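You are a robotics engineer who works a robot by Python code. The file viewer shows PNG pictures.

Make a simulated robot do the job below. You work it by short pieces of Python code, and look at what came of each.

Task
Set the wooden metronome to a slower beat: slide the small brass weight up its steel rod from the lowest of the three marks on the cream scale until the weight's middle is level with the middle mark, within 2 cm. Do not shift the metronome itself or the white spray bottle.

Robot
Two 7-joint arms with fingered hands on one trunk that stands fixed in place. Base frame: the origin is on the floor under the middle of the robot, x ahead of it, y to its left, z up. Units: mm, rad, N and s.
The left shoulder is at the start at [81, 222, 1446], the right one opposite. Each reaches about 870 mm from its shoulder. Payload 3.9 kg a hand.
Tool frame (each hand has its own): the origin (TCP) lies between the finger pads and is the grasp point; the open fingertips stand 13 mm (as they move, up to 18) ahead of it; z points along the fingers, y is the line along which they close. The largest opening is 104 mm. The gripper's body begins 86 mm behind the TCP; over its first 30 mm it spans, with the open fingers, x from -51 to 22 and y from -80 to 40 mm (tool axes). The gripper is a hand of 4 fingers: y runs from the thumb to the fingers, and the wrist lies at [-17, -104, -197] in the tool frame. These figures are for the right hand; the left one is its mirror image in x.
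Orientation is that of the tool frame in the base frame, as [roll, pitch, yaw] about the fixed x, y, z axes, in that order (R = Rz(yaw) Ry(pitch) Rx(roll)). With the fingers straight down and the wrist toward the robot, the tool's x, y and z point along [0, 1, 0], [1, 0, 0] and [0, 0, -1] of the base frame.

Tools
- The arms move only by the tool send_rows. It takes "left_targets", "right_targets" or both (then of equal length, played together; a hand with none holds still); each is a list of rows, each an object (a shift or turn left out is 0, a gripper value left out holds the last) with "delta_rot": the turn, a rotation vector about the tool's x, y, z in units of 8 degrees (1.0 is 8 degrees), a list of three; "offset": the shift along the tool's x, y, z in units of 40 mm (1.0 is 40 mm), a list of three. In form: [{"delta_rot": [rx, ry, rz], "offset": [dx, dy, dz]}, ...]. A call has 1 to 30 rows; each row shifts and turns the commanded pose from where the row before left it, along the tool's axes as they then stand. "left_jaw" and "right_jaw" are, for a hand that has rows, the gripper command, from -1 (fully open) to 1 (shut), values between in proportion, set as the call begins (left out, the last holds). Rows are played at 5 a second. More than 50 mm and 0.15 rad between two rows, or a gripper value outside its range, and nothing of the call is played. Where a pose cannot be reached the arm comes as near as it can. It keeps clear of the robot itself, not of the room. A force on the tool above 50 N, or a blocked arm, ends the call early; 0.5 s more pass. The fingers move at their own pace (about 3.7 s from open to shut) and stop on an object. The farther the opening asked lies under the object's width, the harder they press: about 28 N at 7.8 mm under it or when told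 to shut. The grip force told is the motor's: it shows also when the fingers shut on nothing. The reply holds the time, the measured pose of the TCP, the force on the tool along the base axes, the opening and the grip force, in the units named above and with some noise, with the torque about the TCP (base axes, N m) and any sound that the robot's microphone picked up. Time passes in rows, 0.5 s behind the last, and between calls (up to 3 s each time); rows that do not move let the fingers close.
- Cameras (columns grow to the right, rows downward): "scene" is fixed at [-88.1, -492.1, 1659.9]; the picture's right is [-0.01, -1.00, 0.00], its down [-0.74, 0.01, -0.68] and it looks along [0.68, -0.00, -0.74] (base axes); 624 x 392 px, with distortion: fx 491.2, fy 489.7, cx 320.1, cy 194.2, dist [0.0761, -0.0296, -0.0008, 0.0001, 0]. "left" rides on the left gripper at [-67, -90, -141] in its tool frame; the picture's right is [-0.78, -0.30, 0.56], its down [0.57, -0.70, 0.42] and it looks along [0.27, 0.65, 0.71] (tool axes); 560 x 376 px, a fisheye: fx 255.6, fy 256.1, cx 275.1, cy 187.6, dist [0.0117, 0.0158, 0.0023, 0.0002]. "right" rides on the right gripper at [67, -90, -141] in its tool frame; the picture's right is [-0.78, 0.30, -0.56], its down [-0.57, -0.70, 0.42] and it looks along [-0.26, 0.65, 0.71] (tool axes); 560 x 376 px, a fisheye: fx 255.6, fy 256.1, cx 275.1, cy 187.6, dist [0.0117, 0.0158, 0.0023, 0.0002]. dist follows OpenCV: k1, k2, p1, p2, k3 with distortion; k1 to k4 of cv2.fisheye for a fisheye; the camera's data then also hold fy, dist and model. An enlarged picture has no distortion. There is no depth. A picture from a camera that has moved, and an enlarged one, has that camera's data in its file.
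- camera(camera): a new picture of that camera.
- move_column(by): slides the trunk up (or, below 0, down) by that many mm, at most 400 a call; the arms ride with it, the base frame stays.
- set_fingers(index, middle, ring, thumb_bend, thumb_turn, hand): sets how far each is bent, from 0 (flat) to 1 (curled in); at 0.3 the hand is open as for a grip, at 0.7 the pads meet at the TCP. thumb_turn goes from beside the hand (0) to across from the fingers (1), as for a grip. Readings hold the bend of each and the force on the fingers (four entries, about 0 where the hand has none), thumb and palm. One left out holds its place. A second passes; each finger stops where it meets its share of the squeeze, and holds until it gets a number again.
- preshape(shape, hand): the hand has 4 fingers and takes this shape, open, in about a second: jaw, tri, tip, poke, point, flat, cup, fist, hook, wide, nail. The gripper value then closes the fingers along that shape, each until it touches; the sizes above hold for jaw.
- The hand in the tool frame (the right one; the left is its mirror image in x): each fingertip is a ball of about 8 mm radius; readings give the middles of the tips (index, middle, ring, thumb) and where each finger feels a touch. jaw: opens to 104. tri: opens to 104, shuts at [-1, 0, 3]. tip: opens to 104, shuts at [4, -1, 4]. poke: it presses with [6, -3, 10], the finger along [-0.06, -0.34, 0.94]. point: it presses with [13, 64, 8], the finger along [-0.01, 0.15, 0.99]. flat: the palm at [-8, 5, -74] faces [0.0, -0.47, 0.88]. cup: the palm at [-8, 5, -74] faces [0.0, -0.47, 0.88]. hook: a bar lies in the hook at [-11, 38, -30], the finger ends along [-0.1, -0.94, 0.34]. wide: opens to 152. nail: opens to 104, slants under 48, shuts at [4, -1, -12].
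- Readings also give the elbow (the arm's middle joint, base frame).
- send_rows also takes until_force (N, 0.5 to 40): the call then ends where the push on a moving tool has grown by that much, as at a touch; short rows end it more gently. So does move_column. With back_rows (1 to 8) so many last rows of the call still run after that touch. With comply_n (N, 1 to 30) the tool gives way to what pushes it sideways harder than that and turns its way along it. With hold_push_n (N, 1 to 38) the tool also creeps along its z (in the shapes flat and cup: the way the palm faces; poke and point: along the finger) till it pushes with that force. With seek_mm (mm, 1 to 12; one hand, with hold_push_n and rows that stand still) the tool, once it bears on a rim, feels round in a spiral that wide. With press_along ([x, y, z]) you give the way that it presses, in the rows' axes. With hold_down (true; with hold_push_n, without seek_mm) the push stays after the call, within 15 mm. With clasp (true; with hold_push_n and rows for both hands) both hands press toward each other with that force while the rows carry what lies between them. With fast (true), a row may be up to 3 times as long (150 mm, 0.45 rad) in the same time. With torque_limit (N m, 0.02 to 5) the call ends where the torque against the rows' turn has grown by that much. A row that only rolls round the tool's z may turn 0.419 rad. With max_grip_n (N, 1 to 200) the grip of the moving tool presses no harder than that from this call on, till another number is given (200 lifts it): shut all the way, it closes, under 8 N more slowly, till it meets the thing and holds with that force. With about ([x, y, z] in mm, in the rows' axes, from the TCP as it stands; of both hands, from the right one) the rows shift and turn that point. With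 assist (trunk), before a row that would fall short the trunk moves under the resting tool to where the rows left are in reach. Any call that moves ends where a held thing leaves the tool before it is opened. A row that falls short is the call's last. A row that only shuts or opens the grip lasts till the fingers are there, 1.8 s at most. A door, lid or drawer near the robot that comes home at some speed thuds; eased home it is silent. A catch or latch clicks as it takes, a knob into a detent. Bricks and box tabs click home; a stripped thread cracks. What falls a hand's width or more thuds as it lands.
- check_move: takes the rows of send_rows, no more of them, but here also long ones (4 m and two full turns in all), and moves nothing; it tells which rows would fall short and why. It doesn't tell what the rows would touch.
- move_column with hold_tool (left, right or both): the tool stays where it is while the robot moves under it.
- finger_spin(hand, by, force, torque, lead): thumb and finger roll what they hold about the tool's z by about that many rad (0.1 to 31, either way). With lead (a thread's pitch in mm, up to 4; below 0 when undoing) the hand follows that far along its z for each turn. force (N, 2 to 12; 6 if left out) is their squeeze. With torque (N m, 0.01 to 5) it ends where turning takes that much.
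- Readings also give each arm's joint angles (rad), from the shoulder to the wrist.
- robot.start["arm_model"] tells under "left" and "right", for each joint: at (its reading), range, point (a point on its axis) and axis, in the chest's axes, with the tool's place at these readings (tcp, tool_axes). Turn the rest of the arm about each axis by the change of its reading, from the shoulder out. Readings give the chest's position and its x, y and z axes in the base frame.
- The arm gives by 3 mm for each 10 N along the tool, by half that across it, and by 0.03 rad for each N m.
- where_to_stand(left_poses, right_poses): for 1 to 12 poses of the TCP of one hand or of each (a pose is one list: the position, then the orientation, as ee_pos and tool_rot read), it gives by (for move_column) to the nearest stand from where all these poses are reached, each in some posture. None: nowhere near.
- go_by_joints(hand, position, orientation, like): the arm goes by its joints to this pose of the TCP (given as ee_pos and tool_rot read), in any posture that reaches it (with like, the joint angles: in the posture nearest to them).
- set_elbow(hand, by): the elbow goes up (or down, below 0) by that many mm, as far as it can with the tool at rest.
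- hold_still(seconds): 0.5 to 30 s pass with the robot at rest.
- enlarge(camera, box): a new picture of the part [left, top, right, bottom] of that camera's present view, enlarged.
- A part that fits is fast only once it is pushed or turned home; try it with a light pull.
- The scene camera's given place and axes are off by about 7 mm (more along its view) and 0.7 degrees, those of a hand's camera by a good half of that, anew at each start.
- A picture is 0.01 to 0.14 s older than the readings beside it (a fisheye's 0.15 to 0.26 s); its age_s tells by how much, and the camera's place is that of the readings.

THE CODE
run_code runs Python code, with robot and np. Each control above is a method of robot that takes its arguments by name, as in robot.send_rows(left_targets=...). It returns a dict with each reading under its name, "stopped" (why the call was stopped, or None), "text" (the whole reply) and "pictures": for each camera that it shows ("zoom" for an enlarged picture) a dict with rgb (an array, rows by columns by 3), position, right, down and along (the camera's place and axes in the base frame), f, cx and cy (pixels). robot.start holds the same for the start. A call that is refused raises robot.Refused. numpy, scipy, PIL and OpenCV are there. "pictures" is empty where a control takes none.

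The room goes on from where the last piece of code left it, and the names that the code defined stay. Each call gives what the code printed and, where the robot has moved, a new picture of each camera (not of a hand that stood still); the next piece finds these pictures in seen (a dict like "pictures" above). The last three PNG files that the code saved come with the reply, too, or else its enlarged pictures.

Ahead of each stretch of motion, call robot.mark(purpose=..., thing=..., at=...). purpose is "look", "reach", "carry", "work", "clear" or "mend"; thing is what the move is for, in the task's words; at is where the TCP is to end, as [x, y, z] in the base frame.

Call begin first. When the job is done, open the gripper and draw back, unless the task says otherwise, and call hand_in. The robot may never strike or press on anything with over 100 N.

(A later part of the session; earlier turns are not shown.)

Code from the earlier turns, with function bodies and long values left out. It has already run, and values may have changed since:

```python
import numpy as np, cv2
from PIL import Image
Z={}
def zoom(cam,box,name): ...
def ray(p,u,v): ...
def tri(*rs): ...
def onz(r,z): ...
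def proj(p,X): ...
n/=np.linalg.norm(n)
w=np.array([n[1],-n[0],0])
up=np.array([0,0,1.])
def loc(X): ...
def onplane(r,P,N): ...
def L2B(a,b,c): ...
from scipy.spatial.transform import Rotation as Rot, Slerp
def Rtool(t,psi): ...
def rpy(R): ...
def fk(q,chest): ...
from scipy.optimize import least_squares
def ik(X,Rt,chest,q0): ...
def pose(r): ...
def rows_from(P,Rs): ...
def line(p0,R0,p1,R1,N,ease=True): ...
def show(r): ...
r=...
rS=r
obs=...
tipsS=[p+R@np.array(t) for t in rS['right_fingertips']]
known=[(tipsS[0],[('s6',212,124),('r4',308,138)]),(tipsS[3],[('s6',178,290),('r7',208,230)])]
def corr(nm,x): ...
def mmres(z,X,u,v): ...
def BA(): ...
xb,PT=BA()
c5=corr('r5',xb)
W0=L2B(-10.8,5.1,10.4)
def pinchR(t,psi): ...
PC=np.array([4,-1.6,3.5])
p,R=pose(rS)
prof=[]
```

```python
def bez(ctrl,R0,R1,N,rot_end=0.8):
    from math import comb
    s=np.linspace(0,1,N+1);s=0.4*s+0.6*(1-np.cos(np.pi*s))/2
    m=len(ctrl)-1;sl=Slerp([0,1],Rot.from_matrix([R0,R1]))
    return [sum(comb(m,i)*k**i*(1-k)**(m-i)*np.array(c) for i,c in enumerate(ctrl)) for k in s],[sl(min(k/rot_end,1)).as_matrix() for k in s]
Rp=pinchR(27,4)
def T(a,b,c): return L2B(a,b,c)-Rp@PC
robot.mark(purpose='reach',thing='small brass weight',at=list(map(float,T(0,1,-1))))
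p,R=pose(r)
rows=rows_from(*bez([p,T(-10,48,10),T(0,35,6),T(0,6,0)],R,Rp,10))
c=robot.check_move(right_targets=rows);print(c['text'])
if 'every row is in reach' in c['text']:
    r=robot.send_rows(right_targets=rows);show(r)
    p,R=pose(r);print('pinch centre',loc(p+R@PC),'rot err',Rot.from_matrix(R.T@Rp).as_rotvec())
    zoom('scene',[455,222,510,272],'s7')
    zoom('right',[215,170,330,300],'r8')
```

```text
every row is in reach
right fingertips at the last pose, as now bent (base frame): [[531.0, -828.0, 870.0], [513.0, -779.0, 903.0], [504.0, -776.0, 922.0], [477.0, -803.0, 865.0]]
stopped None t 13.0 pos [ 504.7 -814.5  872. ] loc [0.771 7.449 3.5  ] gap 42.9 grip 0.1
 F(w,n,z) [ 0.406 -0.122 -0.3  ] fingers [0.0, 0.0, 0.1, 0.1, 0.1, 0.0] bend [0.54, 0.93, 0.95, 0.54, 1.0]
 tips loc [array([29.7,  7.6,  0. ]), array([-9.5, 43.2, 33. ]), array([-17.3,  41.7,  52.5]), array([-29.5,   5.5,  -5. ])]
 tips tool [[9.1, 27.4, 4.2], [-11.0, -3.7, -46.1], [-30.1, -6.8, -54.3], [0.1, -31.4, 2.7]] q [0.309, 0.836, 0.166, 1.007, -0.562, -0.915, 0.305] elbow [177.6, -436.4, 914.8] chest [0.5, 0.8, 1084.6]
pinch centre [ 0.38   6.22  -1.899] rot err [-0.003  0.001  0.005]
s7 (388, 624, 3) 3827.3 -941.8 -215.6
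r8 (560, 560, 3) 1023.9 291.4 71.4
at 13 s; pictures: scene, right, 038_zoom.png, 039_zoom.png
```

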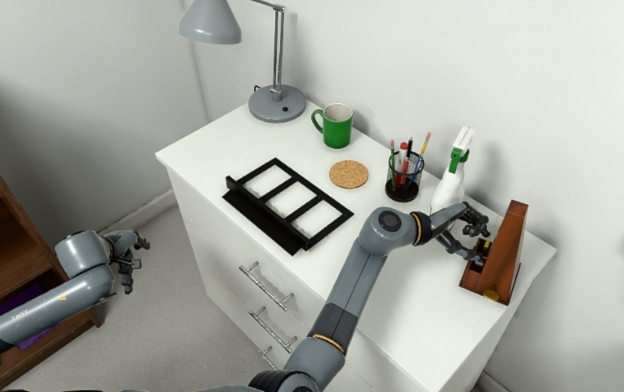

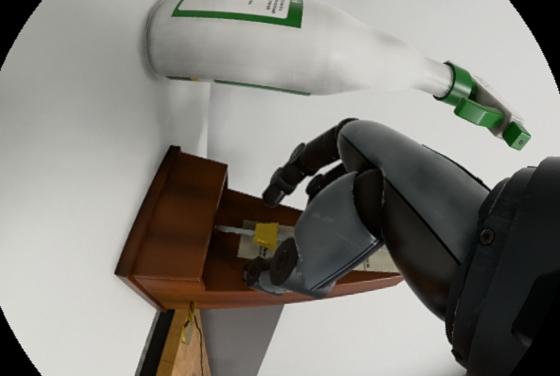

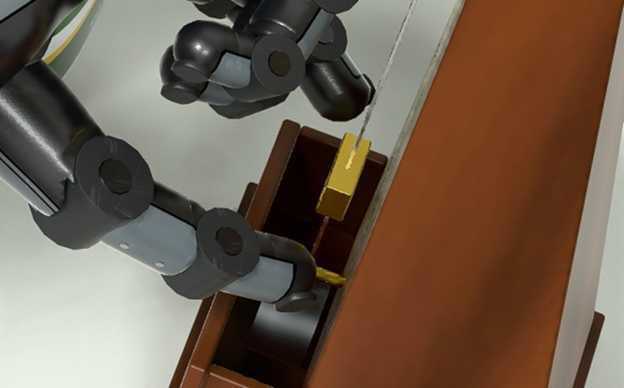

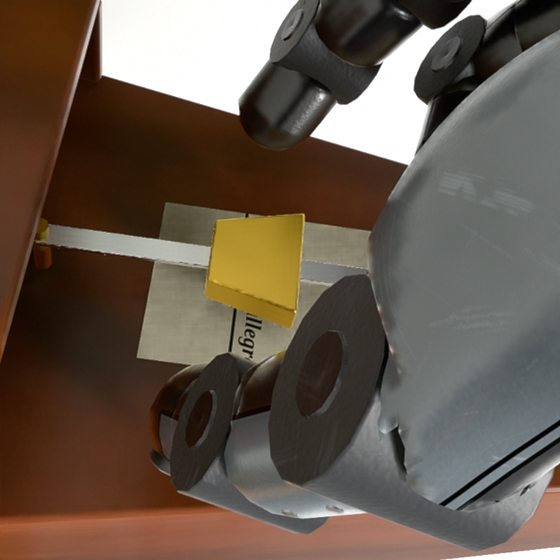

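```python
rG=r
obs['wTFF'].append(('r8',304,213));obs['wTFN'].append(('r8',296,311));obs['wTBN'].append(('r8',291,328))
obs['wBFN'].append(('r8',208,279));obs['wBBN'].append(('r8',205,297));obs['wBFF'].append(('r8',216,220))
obs['scaleBN'].append(('r8',136,357))
p,R=pose(rG);tipsG=[p+R@np.array(t) for t in rG['right_fingertips']]
known+=[(tipsG[0],[('s7',342,91),('r8',277,112)]),(tipsG[3],[('s7',285,269),('r8',199,412)])]
xb,PT=BA()
for k in PT: print(k,loc(PT[k]))
nf=loc(PT['scaleBN'])[1]
c3=corr('r3',xb)
print([loc(onplane(ray(c3,*uv),L2B(0,nf,0),n)) for uv in [(215,360),(269,357),(447,350),(466,277)]])
```

```text
cost 16.023525051958917 cam [-2.156  3.193 -0.952  0.006 -0.003 -0.004  1.253  4.816 -2.226  0.003
  0.002 -0.004] tip res [ 0.67   0.928 -0.302 -0.516 -0.841  0.495  1.71  -0.855  0.123  0.291
 -1.942 -0.497 -0.832  0.259  0.988  0.136]
wTFF [9.894 3.532 8.255]
wTFN [-9.729  3.255  8.173]
wTBN [-9.569 -3.102  8.275]
wBFN [-5.455  2.82  -7.338]
wBBN [-5.333 -3.495 -7.378]
wBFF [ 7.542  1.511 -7.497]
wTBF [ 9.461 -2.979  8.735]
pivot [ -0.295   2.424 -37.027]
boxFF [ 46.044  18.441 -36.794]
boxFN [-45.741  17.098 -36.333]
baseFF [ 56.14   21.596 -79.323]
baseFN [-55.85   20.976 -78.938]
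scaleBN [-14.621 -11.379 -17.863]
markN [-16.002  -9.699  -1.783]
[array([-13.393, -11.379, -19.211]), array([-13.348, -11.379,  -3.471]), array([-14.242, -11.379,  44.486]), array([ 12.331, -11.379,  43.783])]
at 13 s; pictures: none, as the robot has not moved
```

```python
d=Rp.T@(-5.2*n+1.0*up-0.3*w)/40
rows=[{'offset':list(map(float,d*0.6))},{'offset':list(map(float,d*0.4))}]+[{'offset':[0,0,0]}]*7
r=robot.send_rows(right_targets=rows,right_jaw=1,max_grip_n=7);show(r)
print(r['text'][-200:])
zoom('scene',[455,222,510,272],'s8')
zoom('right',[215,170,330,300],'r9')
```

```text
stopped None t 15.2 pos [ 501.9 -819.4  874.7] loc [0.622 1.807 6.2  ] gap 11.8 grip 3.5
 F(w,n,z) [ 0.475  0.595 -0.2  ] fingers [3.5, 0.0, 0.0, 0.0, 3.8, 0.0] bend [0.65, 0.98, 1.0, 0.65, 1.0]
 tips loc [array([16.2,  1.3,  0.4]), array([-9.7, 43.3, 38.8]), array([-17.2,  42.4,  58.6]), array([-13.7,  -0.7,   1.7])]
 tips tool [[8.0, 13.8, 4.6], [-11.0, -3.0, -52.6], [-30.0, -5.7, -61.5], [-0.3, -14.9, 2.9]] q [0.309, 0.843, 0.171, 0.998, -0.555, -0.904, 0.302] elbow [180.3, -436.2, 916.4] chest [0.6, 0.9, 1084.6]
rn about the tool's z of: [1.047, -1.222]
trunk travel left (down, up): [-536.0, 404.0]
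chest position: [0.6, 0.9, 1084.6]
chest axes: [[1.0, 0.0, -0.0003], [0.0, 1.0, 0.0002], [0.0003, -0.0002, 1.0]]
s8 (388, 624, 3) 3827.3 -941.8 -215.6
r9 (560, 560, 3) 1023.9 291.4 71.4
at 15 s; pictures: scene, right, 042_zoom.png, 043_zoom.png
```

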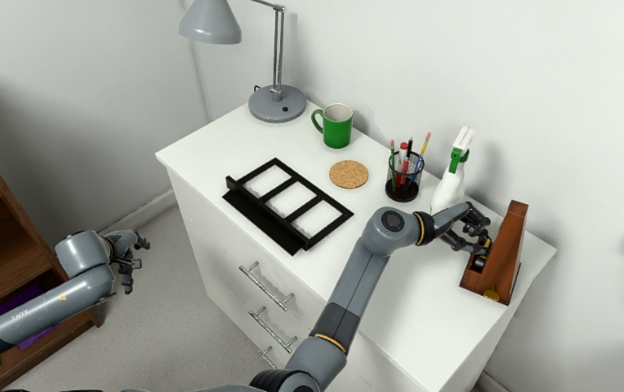

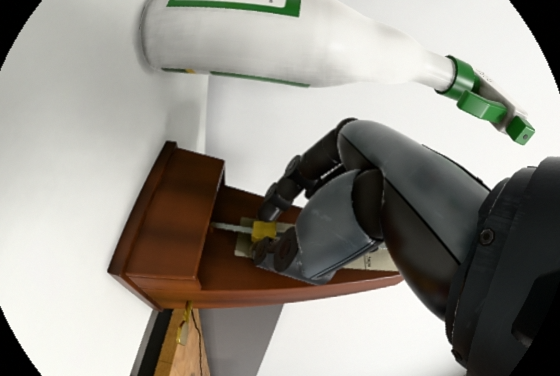

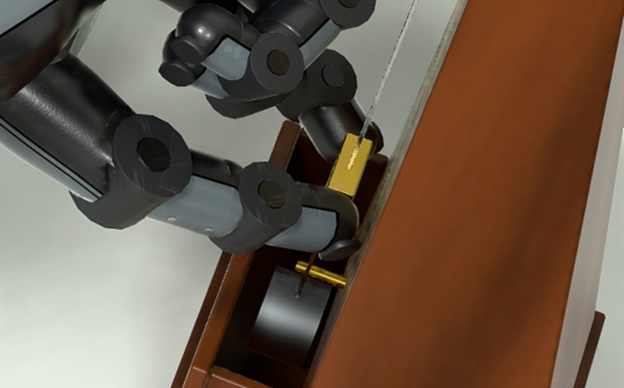

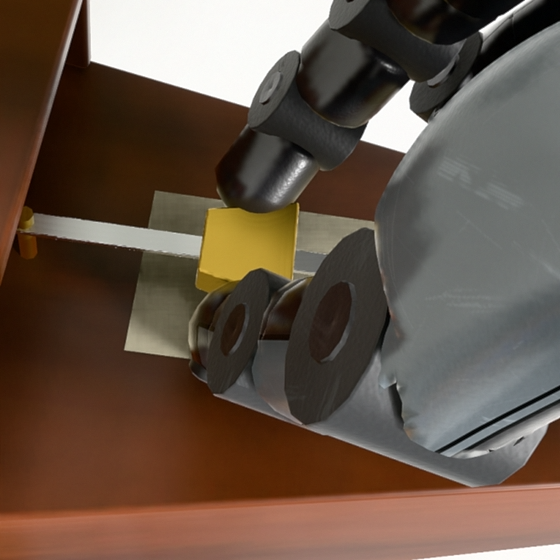

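```python
print('nozzle',loc(tri(ray(corr('s3',xb),313,120),ray(seen['right'],524,133))[0]))
p,R=pose(r)
robot.mark(purpose='work',thing='small brass weight',at=list(map(float,p+48*up)))
steps=[2,3]+[4]*10+[3]
rows=[{'offset':list(map(float,Rp.T@(s*up)/40))} for s in steps]
r=robot.send_rows(right_targets=rows,until_force=5);show(r)
zoom('scene',[450,195,540,310],'s9')
zoom('right',[150,150,330,310],'r10')
```

```text
nozzle [ 36.744 109.644 167.051]
stopped None t 18.6 pos [ 501.4 -818.8  921.3] loc [-0.102  2.099 52.8  ] gap 12.5 grip 6.5
 F(w,n,z) [-0.503 -1.178 -0.8  ] fingers [5.9, 0.0, 0.1, 0.0, 6.1, 0.0] bend [0.66, 1.0, 1.0, 0.65, 1.0]
 tips loc [array([14.4,  2.2, 46.3]), array([-9.5, 47.5, 88.1]), array([-16.5,  45.4, 106.4]), array([-14.4,  -0.4,  48.3])]
 tips tool [[8.7, 12.6, 4.3], [-11.3, -1.5, -57.1], [-29.5, -4.1, -64.3], [-0.3, -14.9, 2.9]] q [0.321, 0.876, 0.209, 1.087, -0.478, -0.969, 0.176] elbow [181.9, -443.3, 925.6] chest [0.5, 0.6, 1084.6]
s9 (388, 624, 3) 1667.4 -274.9 -2.9
r10 (560, 560, 3) 690.0 397.3 141.0
at 19 s; pictures: scene, right, 046_zoom.png, 047_zoom.png
```

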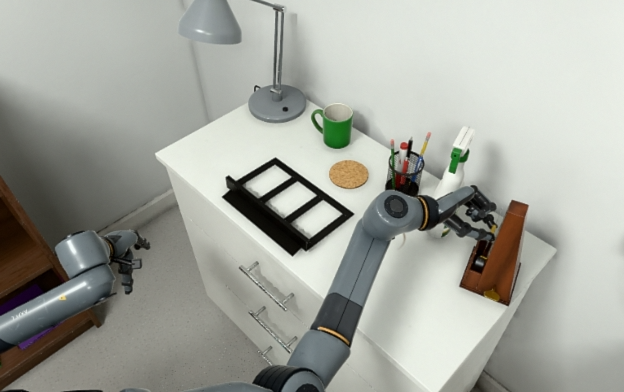

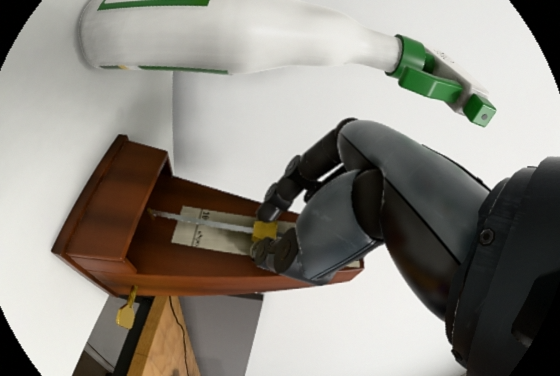

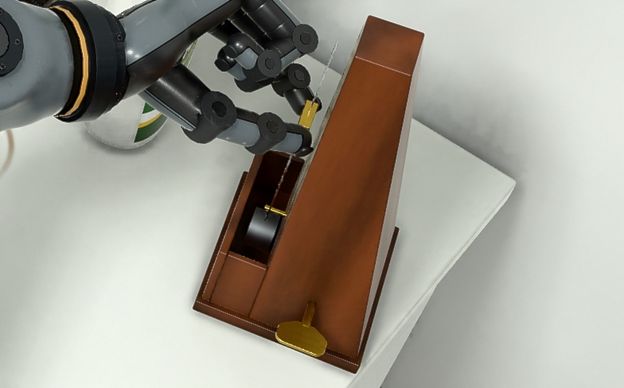

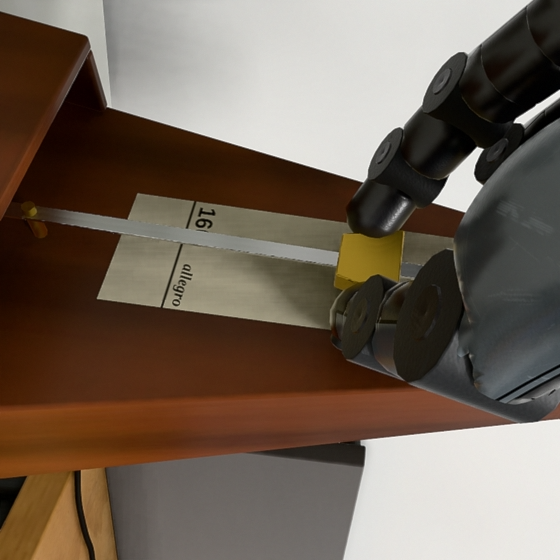

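```python
c=corr('r10',xb)
print('weight front',[loc(onplane(ray(c,*uv),L2B(0,3.2,0),n)) for uv in [(342,235),(336,275),(404,231)]])
print('low mark',[loc(onplane(ray(c,*uv),L2B(0,-9.7,0),n)) for uv in [(162,307),(194,202),(97,298),(136,193)]])
print('marks start',[loc(onplane(ray(c3,*uv),L2B(0,-9.7,0),n)) for uv in [(215,360),(269,357),(447,350),(466,277)]])
print('top mark',[loc(onplane(ray(corr('r5',xb),*uv),L2B(0,-9.7,0),n)) for uv in [(438,505)]])
print('base corner now',proj(corr('s9',xb),PT['baseFN']))
```

```text
weight front [array([ 3.147,  3.2  , 39.564]), array([-8.552,  3.2  , 39.551]), array([ 6.974,  3.2  , 55.554])]
low mark [array([-16.868,  -9.7  ,  -2.417]), array([15.302, -9.7  , -2.899]), array([-16.726,  -9.7  , -18.572]), array([ 15.61 ,  -9.7  , -19.143])]
marks start [array([-15.586,  -9.7  , -17.447]), array([-15.541,  -9.7  ,  -1.782]), array([-16.431,  -9.7  ,  45.949]), array([10.016, -9.7  , 45.249])]
top mark [array([-18.398,  -9.7  , 121.469])]
base corner now [192.636 301.326]
at 19 s; pictures: none, as the robot has not moved
```

```python
Pend=T(-150,125,95)
robot.mark(purpose='clear',thing='small brass weight',at=list(map(float,Pend)))
r=robot.send_rows(right_targets=[{'offset':[0,0,0]}]*3,right_jaw=0.25);show(r)
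if r['right_finger_gap']>30:
    p,R=pose(r)
    P,Rs=bez([p,T(-5,45,49),T(-80,70,65),Pend],Rp,Rp,14)
    print([loc(q+Rp@PC).round(0) for q in P[:7]])
    r=robot.send_rows(right_targets=rows_from(P,Rs),right_jaw=-1);show(r)
    print(proj(robot.camera(camera='right')['pictures']['right'],L2B(0,0,47)))
    zoom('scene',[410,115,560,315],'s10')
```

```text
stopped None t 20.8 pos [ 501.4 -818.9  920.8] loc [-0.055  2.011 52.3  ] gap 38.6 grip 0.0
 F(w,n,z) [ 0.441  0.237 -0.2  ] fingers [0.1, 0.0, 0.0, 0.0, 0.0, 0.1] bend [0.55, 0.93, 0.95, 0.55, 1.0]
 tips loc [array([27.7,  1.8, 49.1]), array([-11.5,  37.6,  81.8]), array([-17.5,  35.8, 100.7]), array([-28. ,  -0.1,  45.1])]
 tips tool [[8.4, 26.3, 4.4], [-11.3, -4.7, -46.0], [-29.6, -6.2, -53.6], [-0.6, -28.8, 2.4]] q [0.321, 0.874, 0.209, 1.091, -0.478, -0.97, 0.176] elbow [180.2, -441.4, 924.2] chest [0.5, 0.9, 1084.6]
[array([-0.,  1., 47.]), array([-1.,  6., 47.]), array([-3., 12., 48.]), array([-7., 20., 49.]), array([-14.,  29.,  50.]), array([-23.,  38.,  53.]), array([-36.,  48.,  56.])]
stopped None t 24.1 pos [ 427.5 -639.3  969.6] loc [-150.12   125.291  101.1  ] gap 91.6 grip 0.0
 F(w,n,z) [-0.209  1.023 -1.2  ] fingers [0.1, 0.0, 0.1, 0.0, 0.1, 0.1] bend [0.32, 0.93, 0.95, 0.35, 0.98]
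 tips loc [array([-90.7, 128.4, 102.1]), array([-161.5,  160.8,  130.6]), array([-167.5,  159.1,  149.5]), array([-208.1,  124.6,   87.2])]
 tips tool [[12.9, 58.0, 2.6], [-11.3, -4.7, -46.0], [-29.6, -6.2, -53.6], [-0.3, -59.6, 1.3]] q [0.028, 0.677, 0.251, 1.932, -0.545, -1.492, -0.009] elbow [107.2, -412.3, 860.0] chest [0.5, 0.9, 1084.6]
[234.827 183.7  ]
s10 (388, 624, 3) 956.5 3.2 153.8
at 24 s; pictures: scene, right, 052_zoom.png
```

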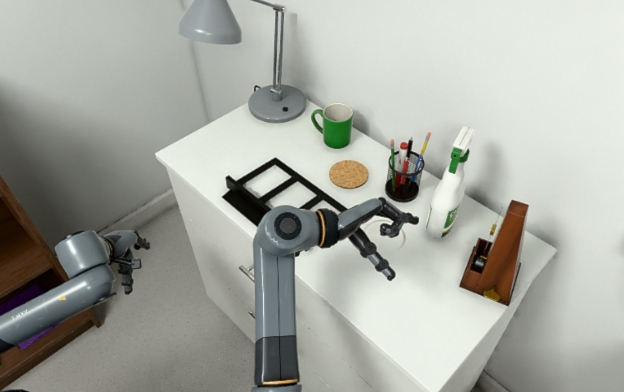

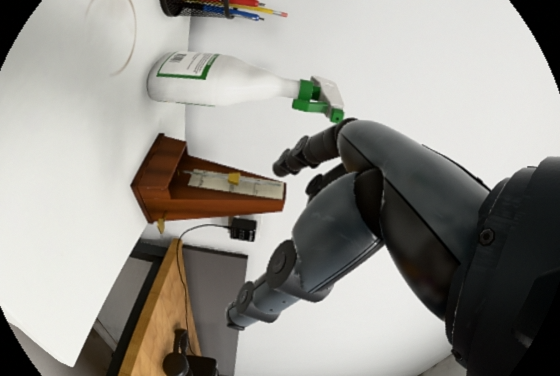

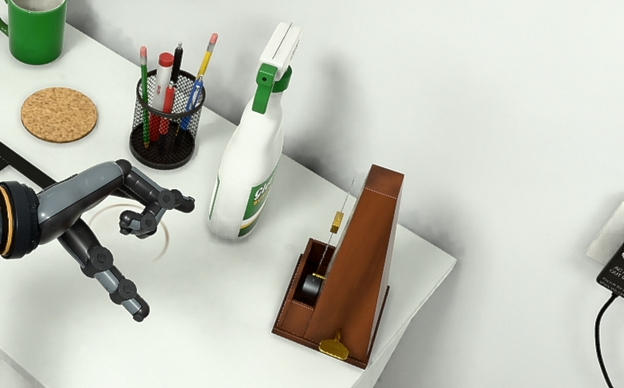

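```python
a=zoom('right',[178,150,292,220],'r11')
b=zoom('scene',[430,185,570,315],'s11');c_=zoom('scene',[410,115,500,245],'s12')
g=lambda z,bx: cv2.cvtColor(z['rgb'],cv2.COLOR_RGB2GRAY)[bx[1]:bx[3],bx[0]:bx[2]].astype(np.float32)
print('metronome shift px',cv2.phaseCorrelate(g(Z['s1'],(180,30,420,380)),g(b,(180,30,420,380))))
print('bottle shift px',cv2.phaseCorrelate(g(Z['s3'],(220,20,380,380)),g(c_,(220,20,380,380))))
Image.fromarray(a['rgb']).save('final_scale.png')
Image.fromarray(np.vstack([Z['s1']['rgb'],b['rgb']])).save('cmp.png')
```

```text
r11 (560, 560, 3) 1196.0 479.8 292.8
s11 (388, 624, 3) 1473.7 -220.1 27.4
s12 (388, 624, 3) 1469.1 -88.3 236.3
metronome shift px ((0.6755010058422215, 0.28198783656134196), 0.8391825080359424)
bottle shift px ((0.01606302335561338, 0.01604137837870212), 0.9576468390888638)
at 27 s; pictures: final_scale.png, cmp.png
```

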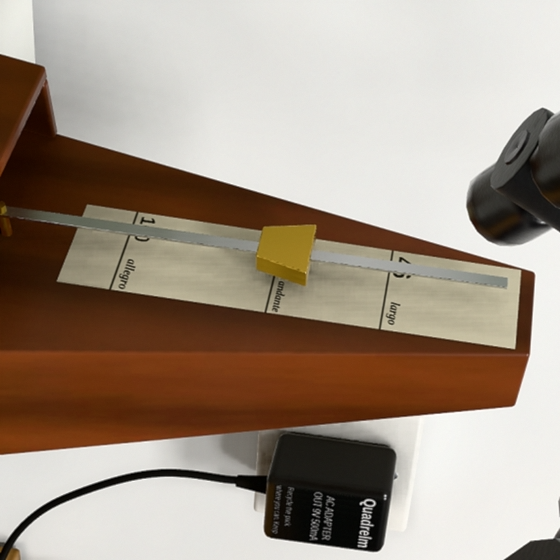

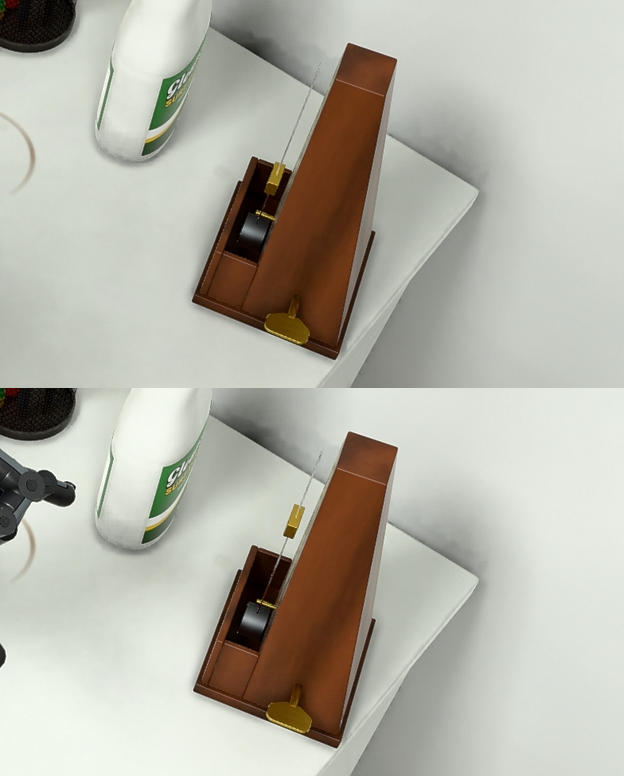

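Request:
hand_in()

```text
Handed in.
```

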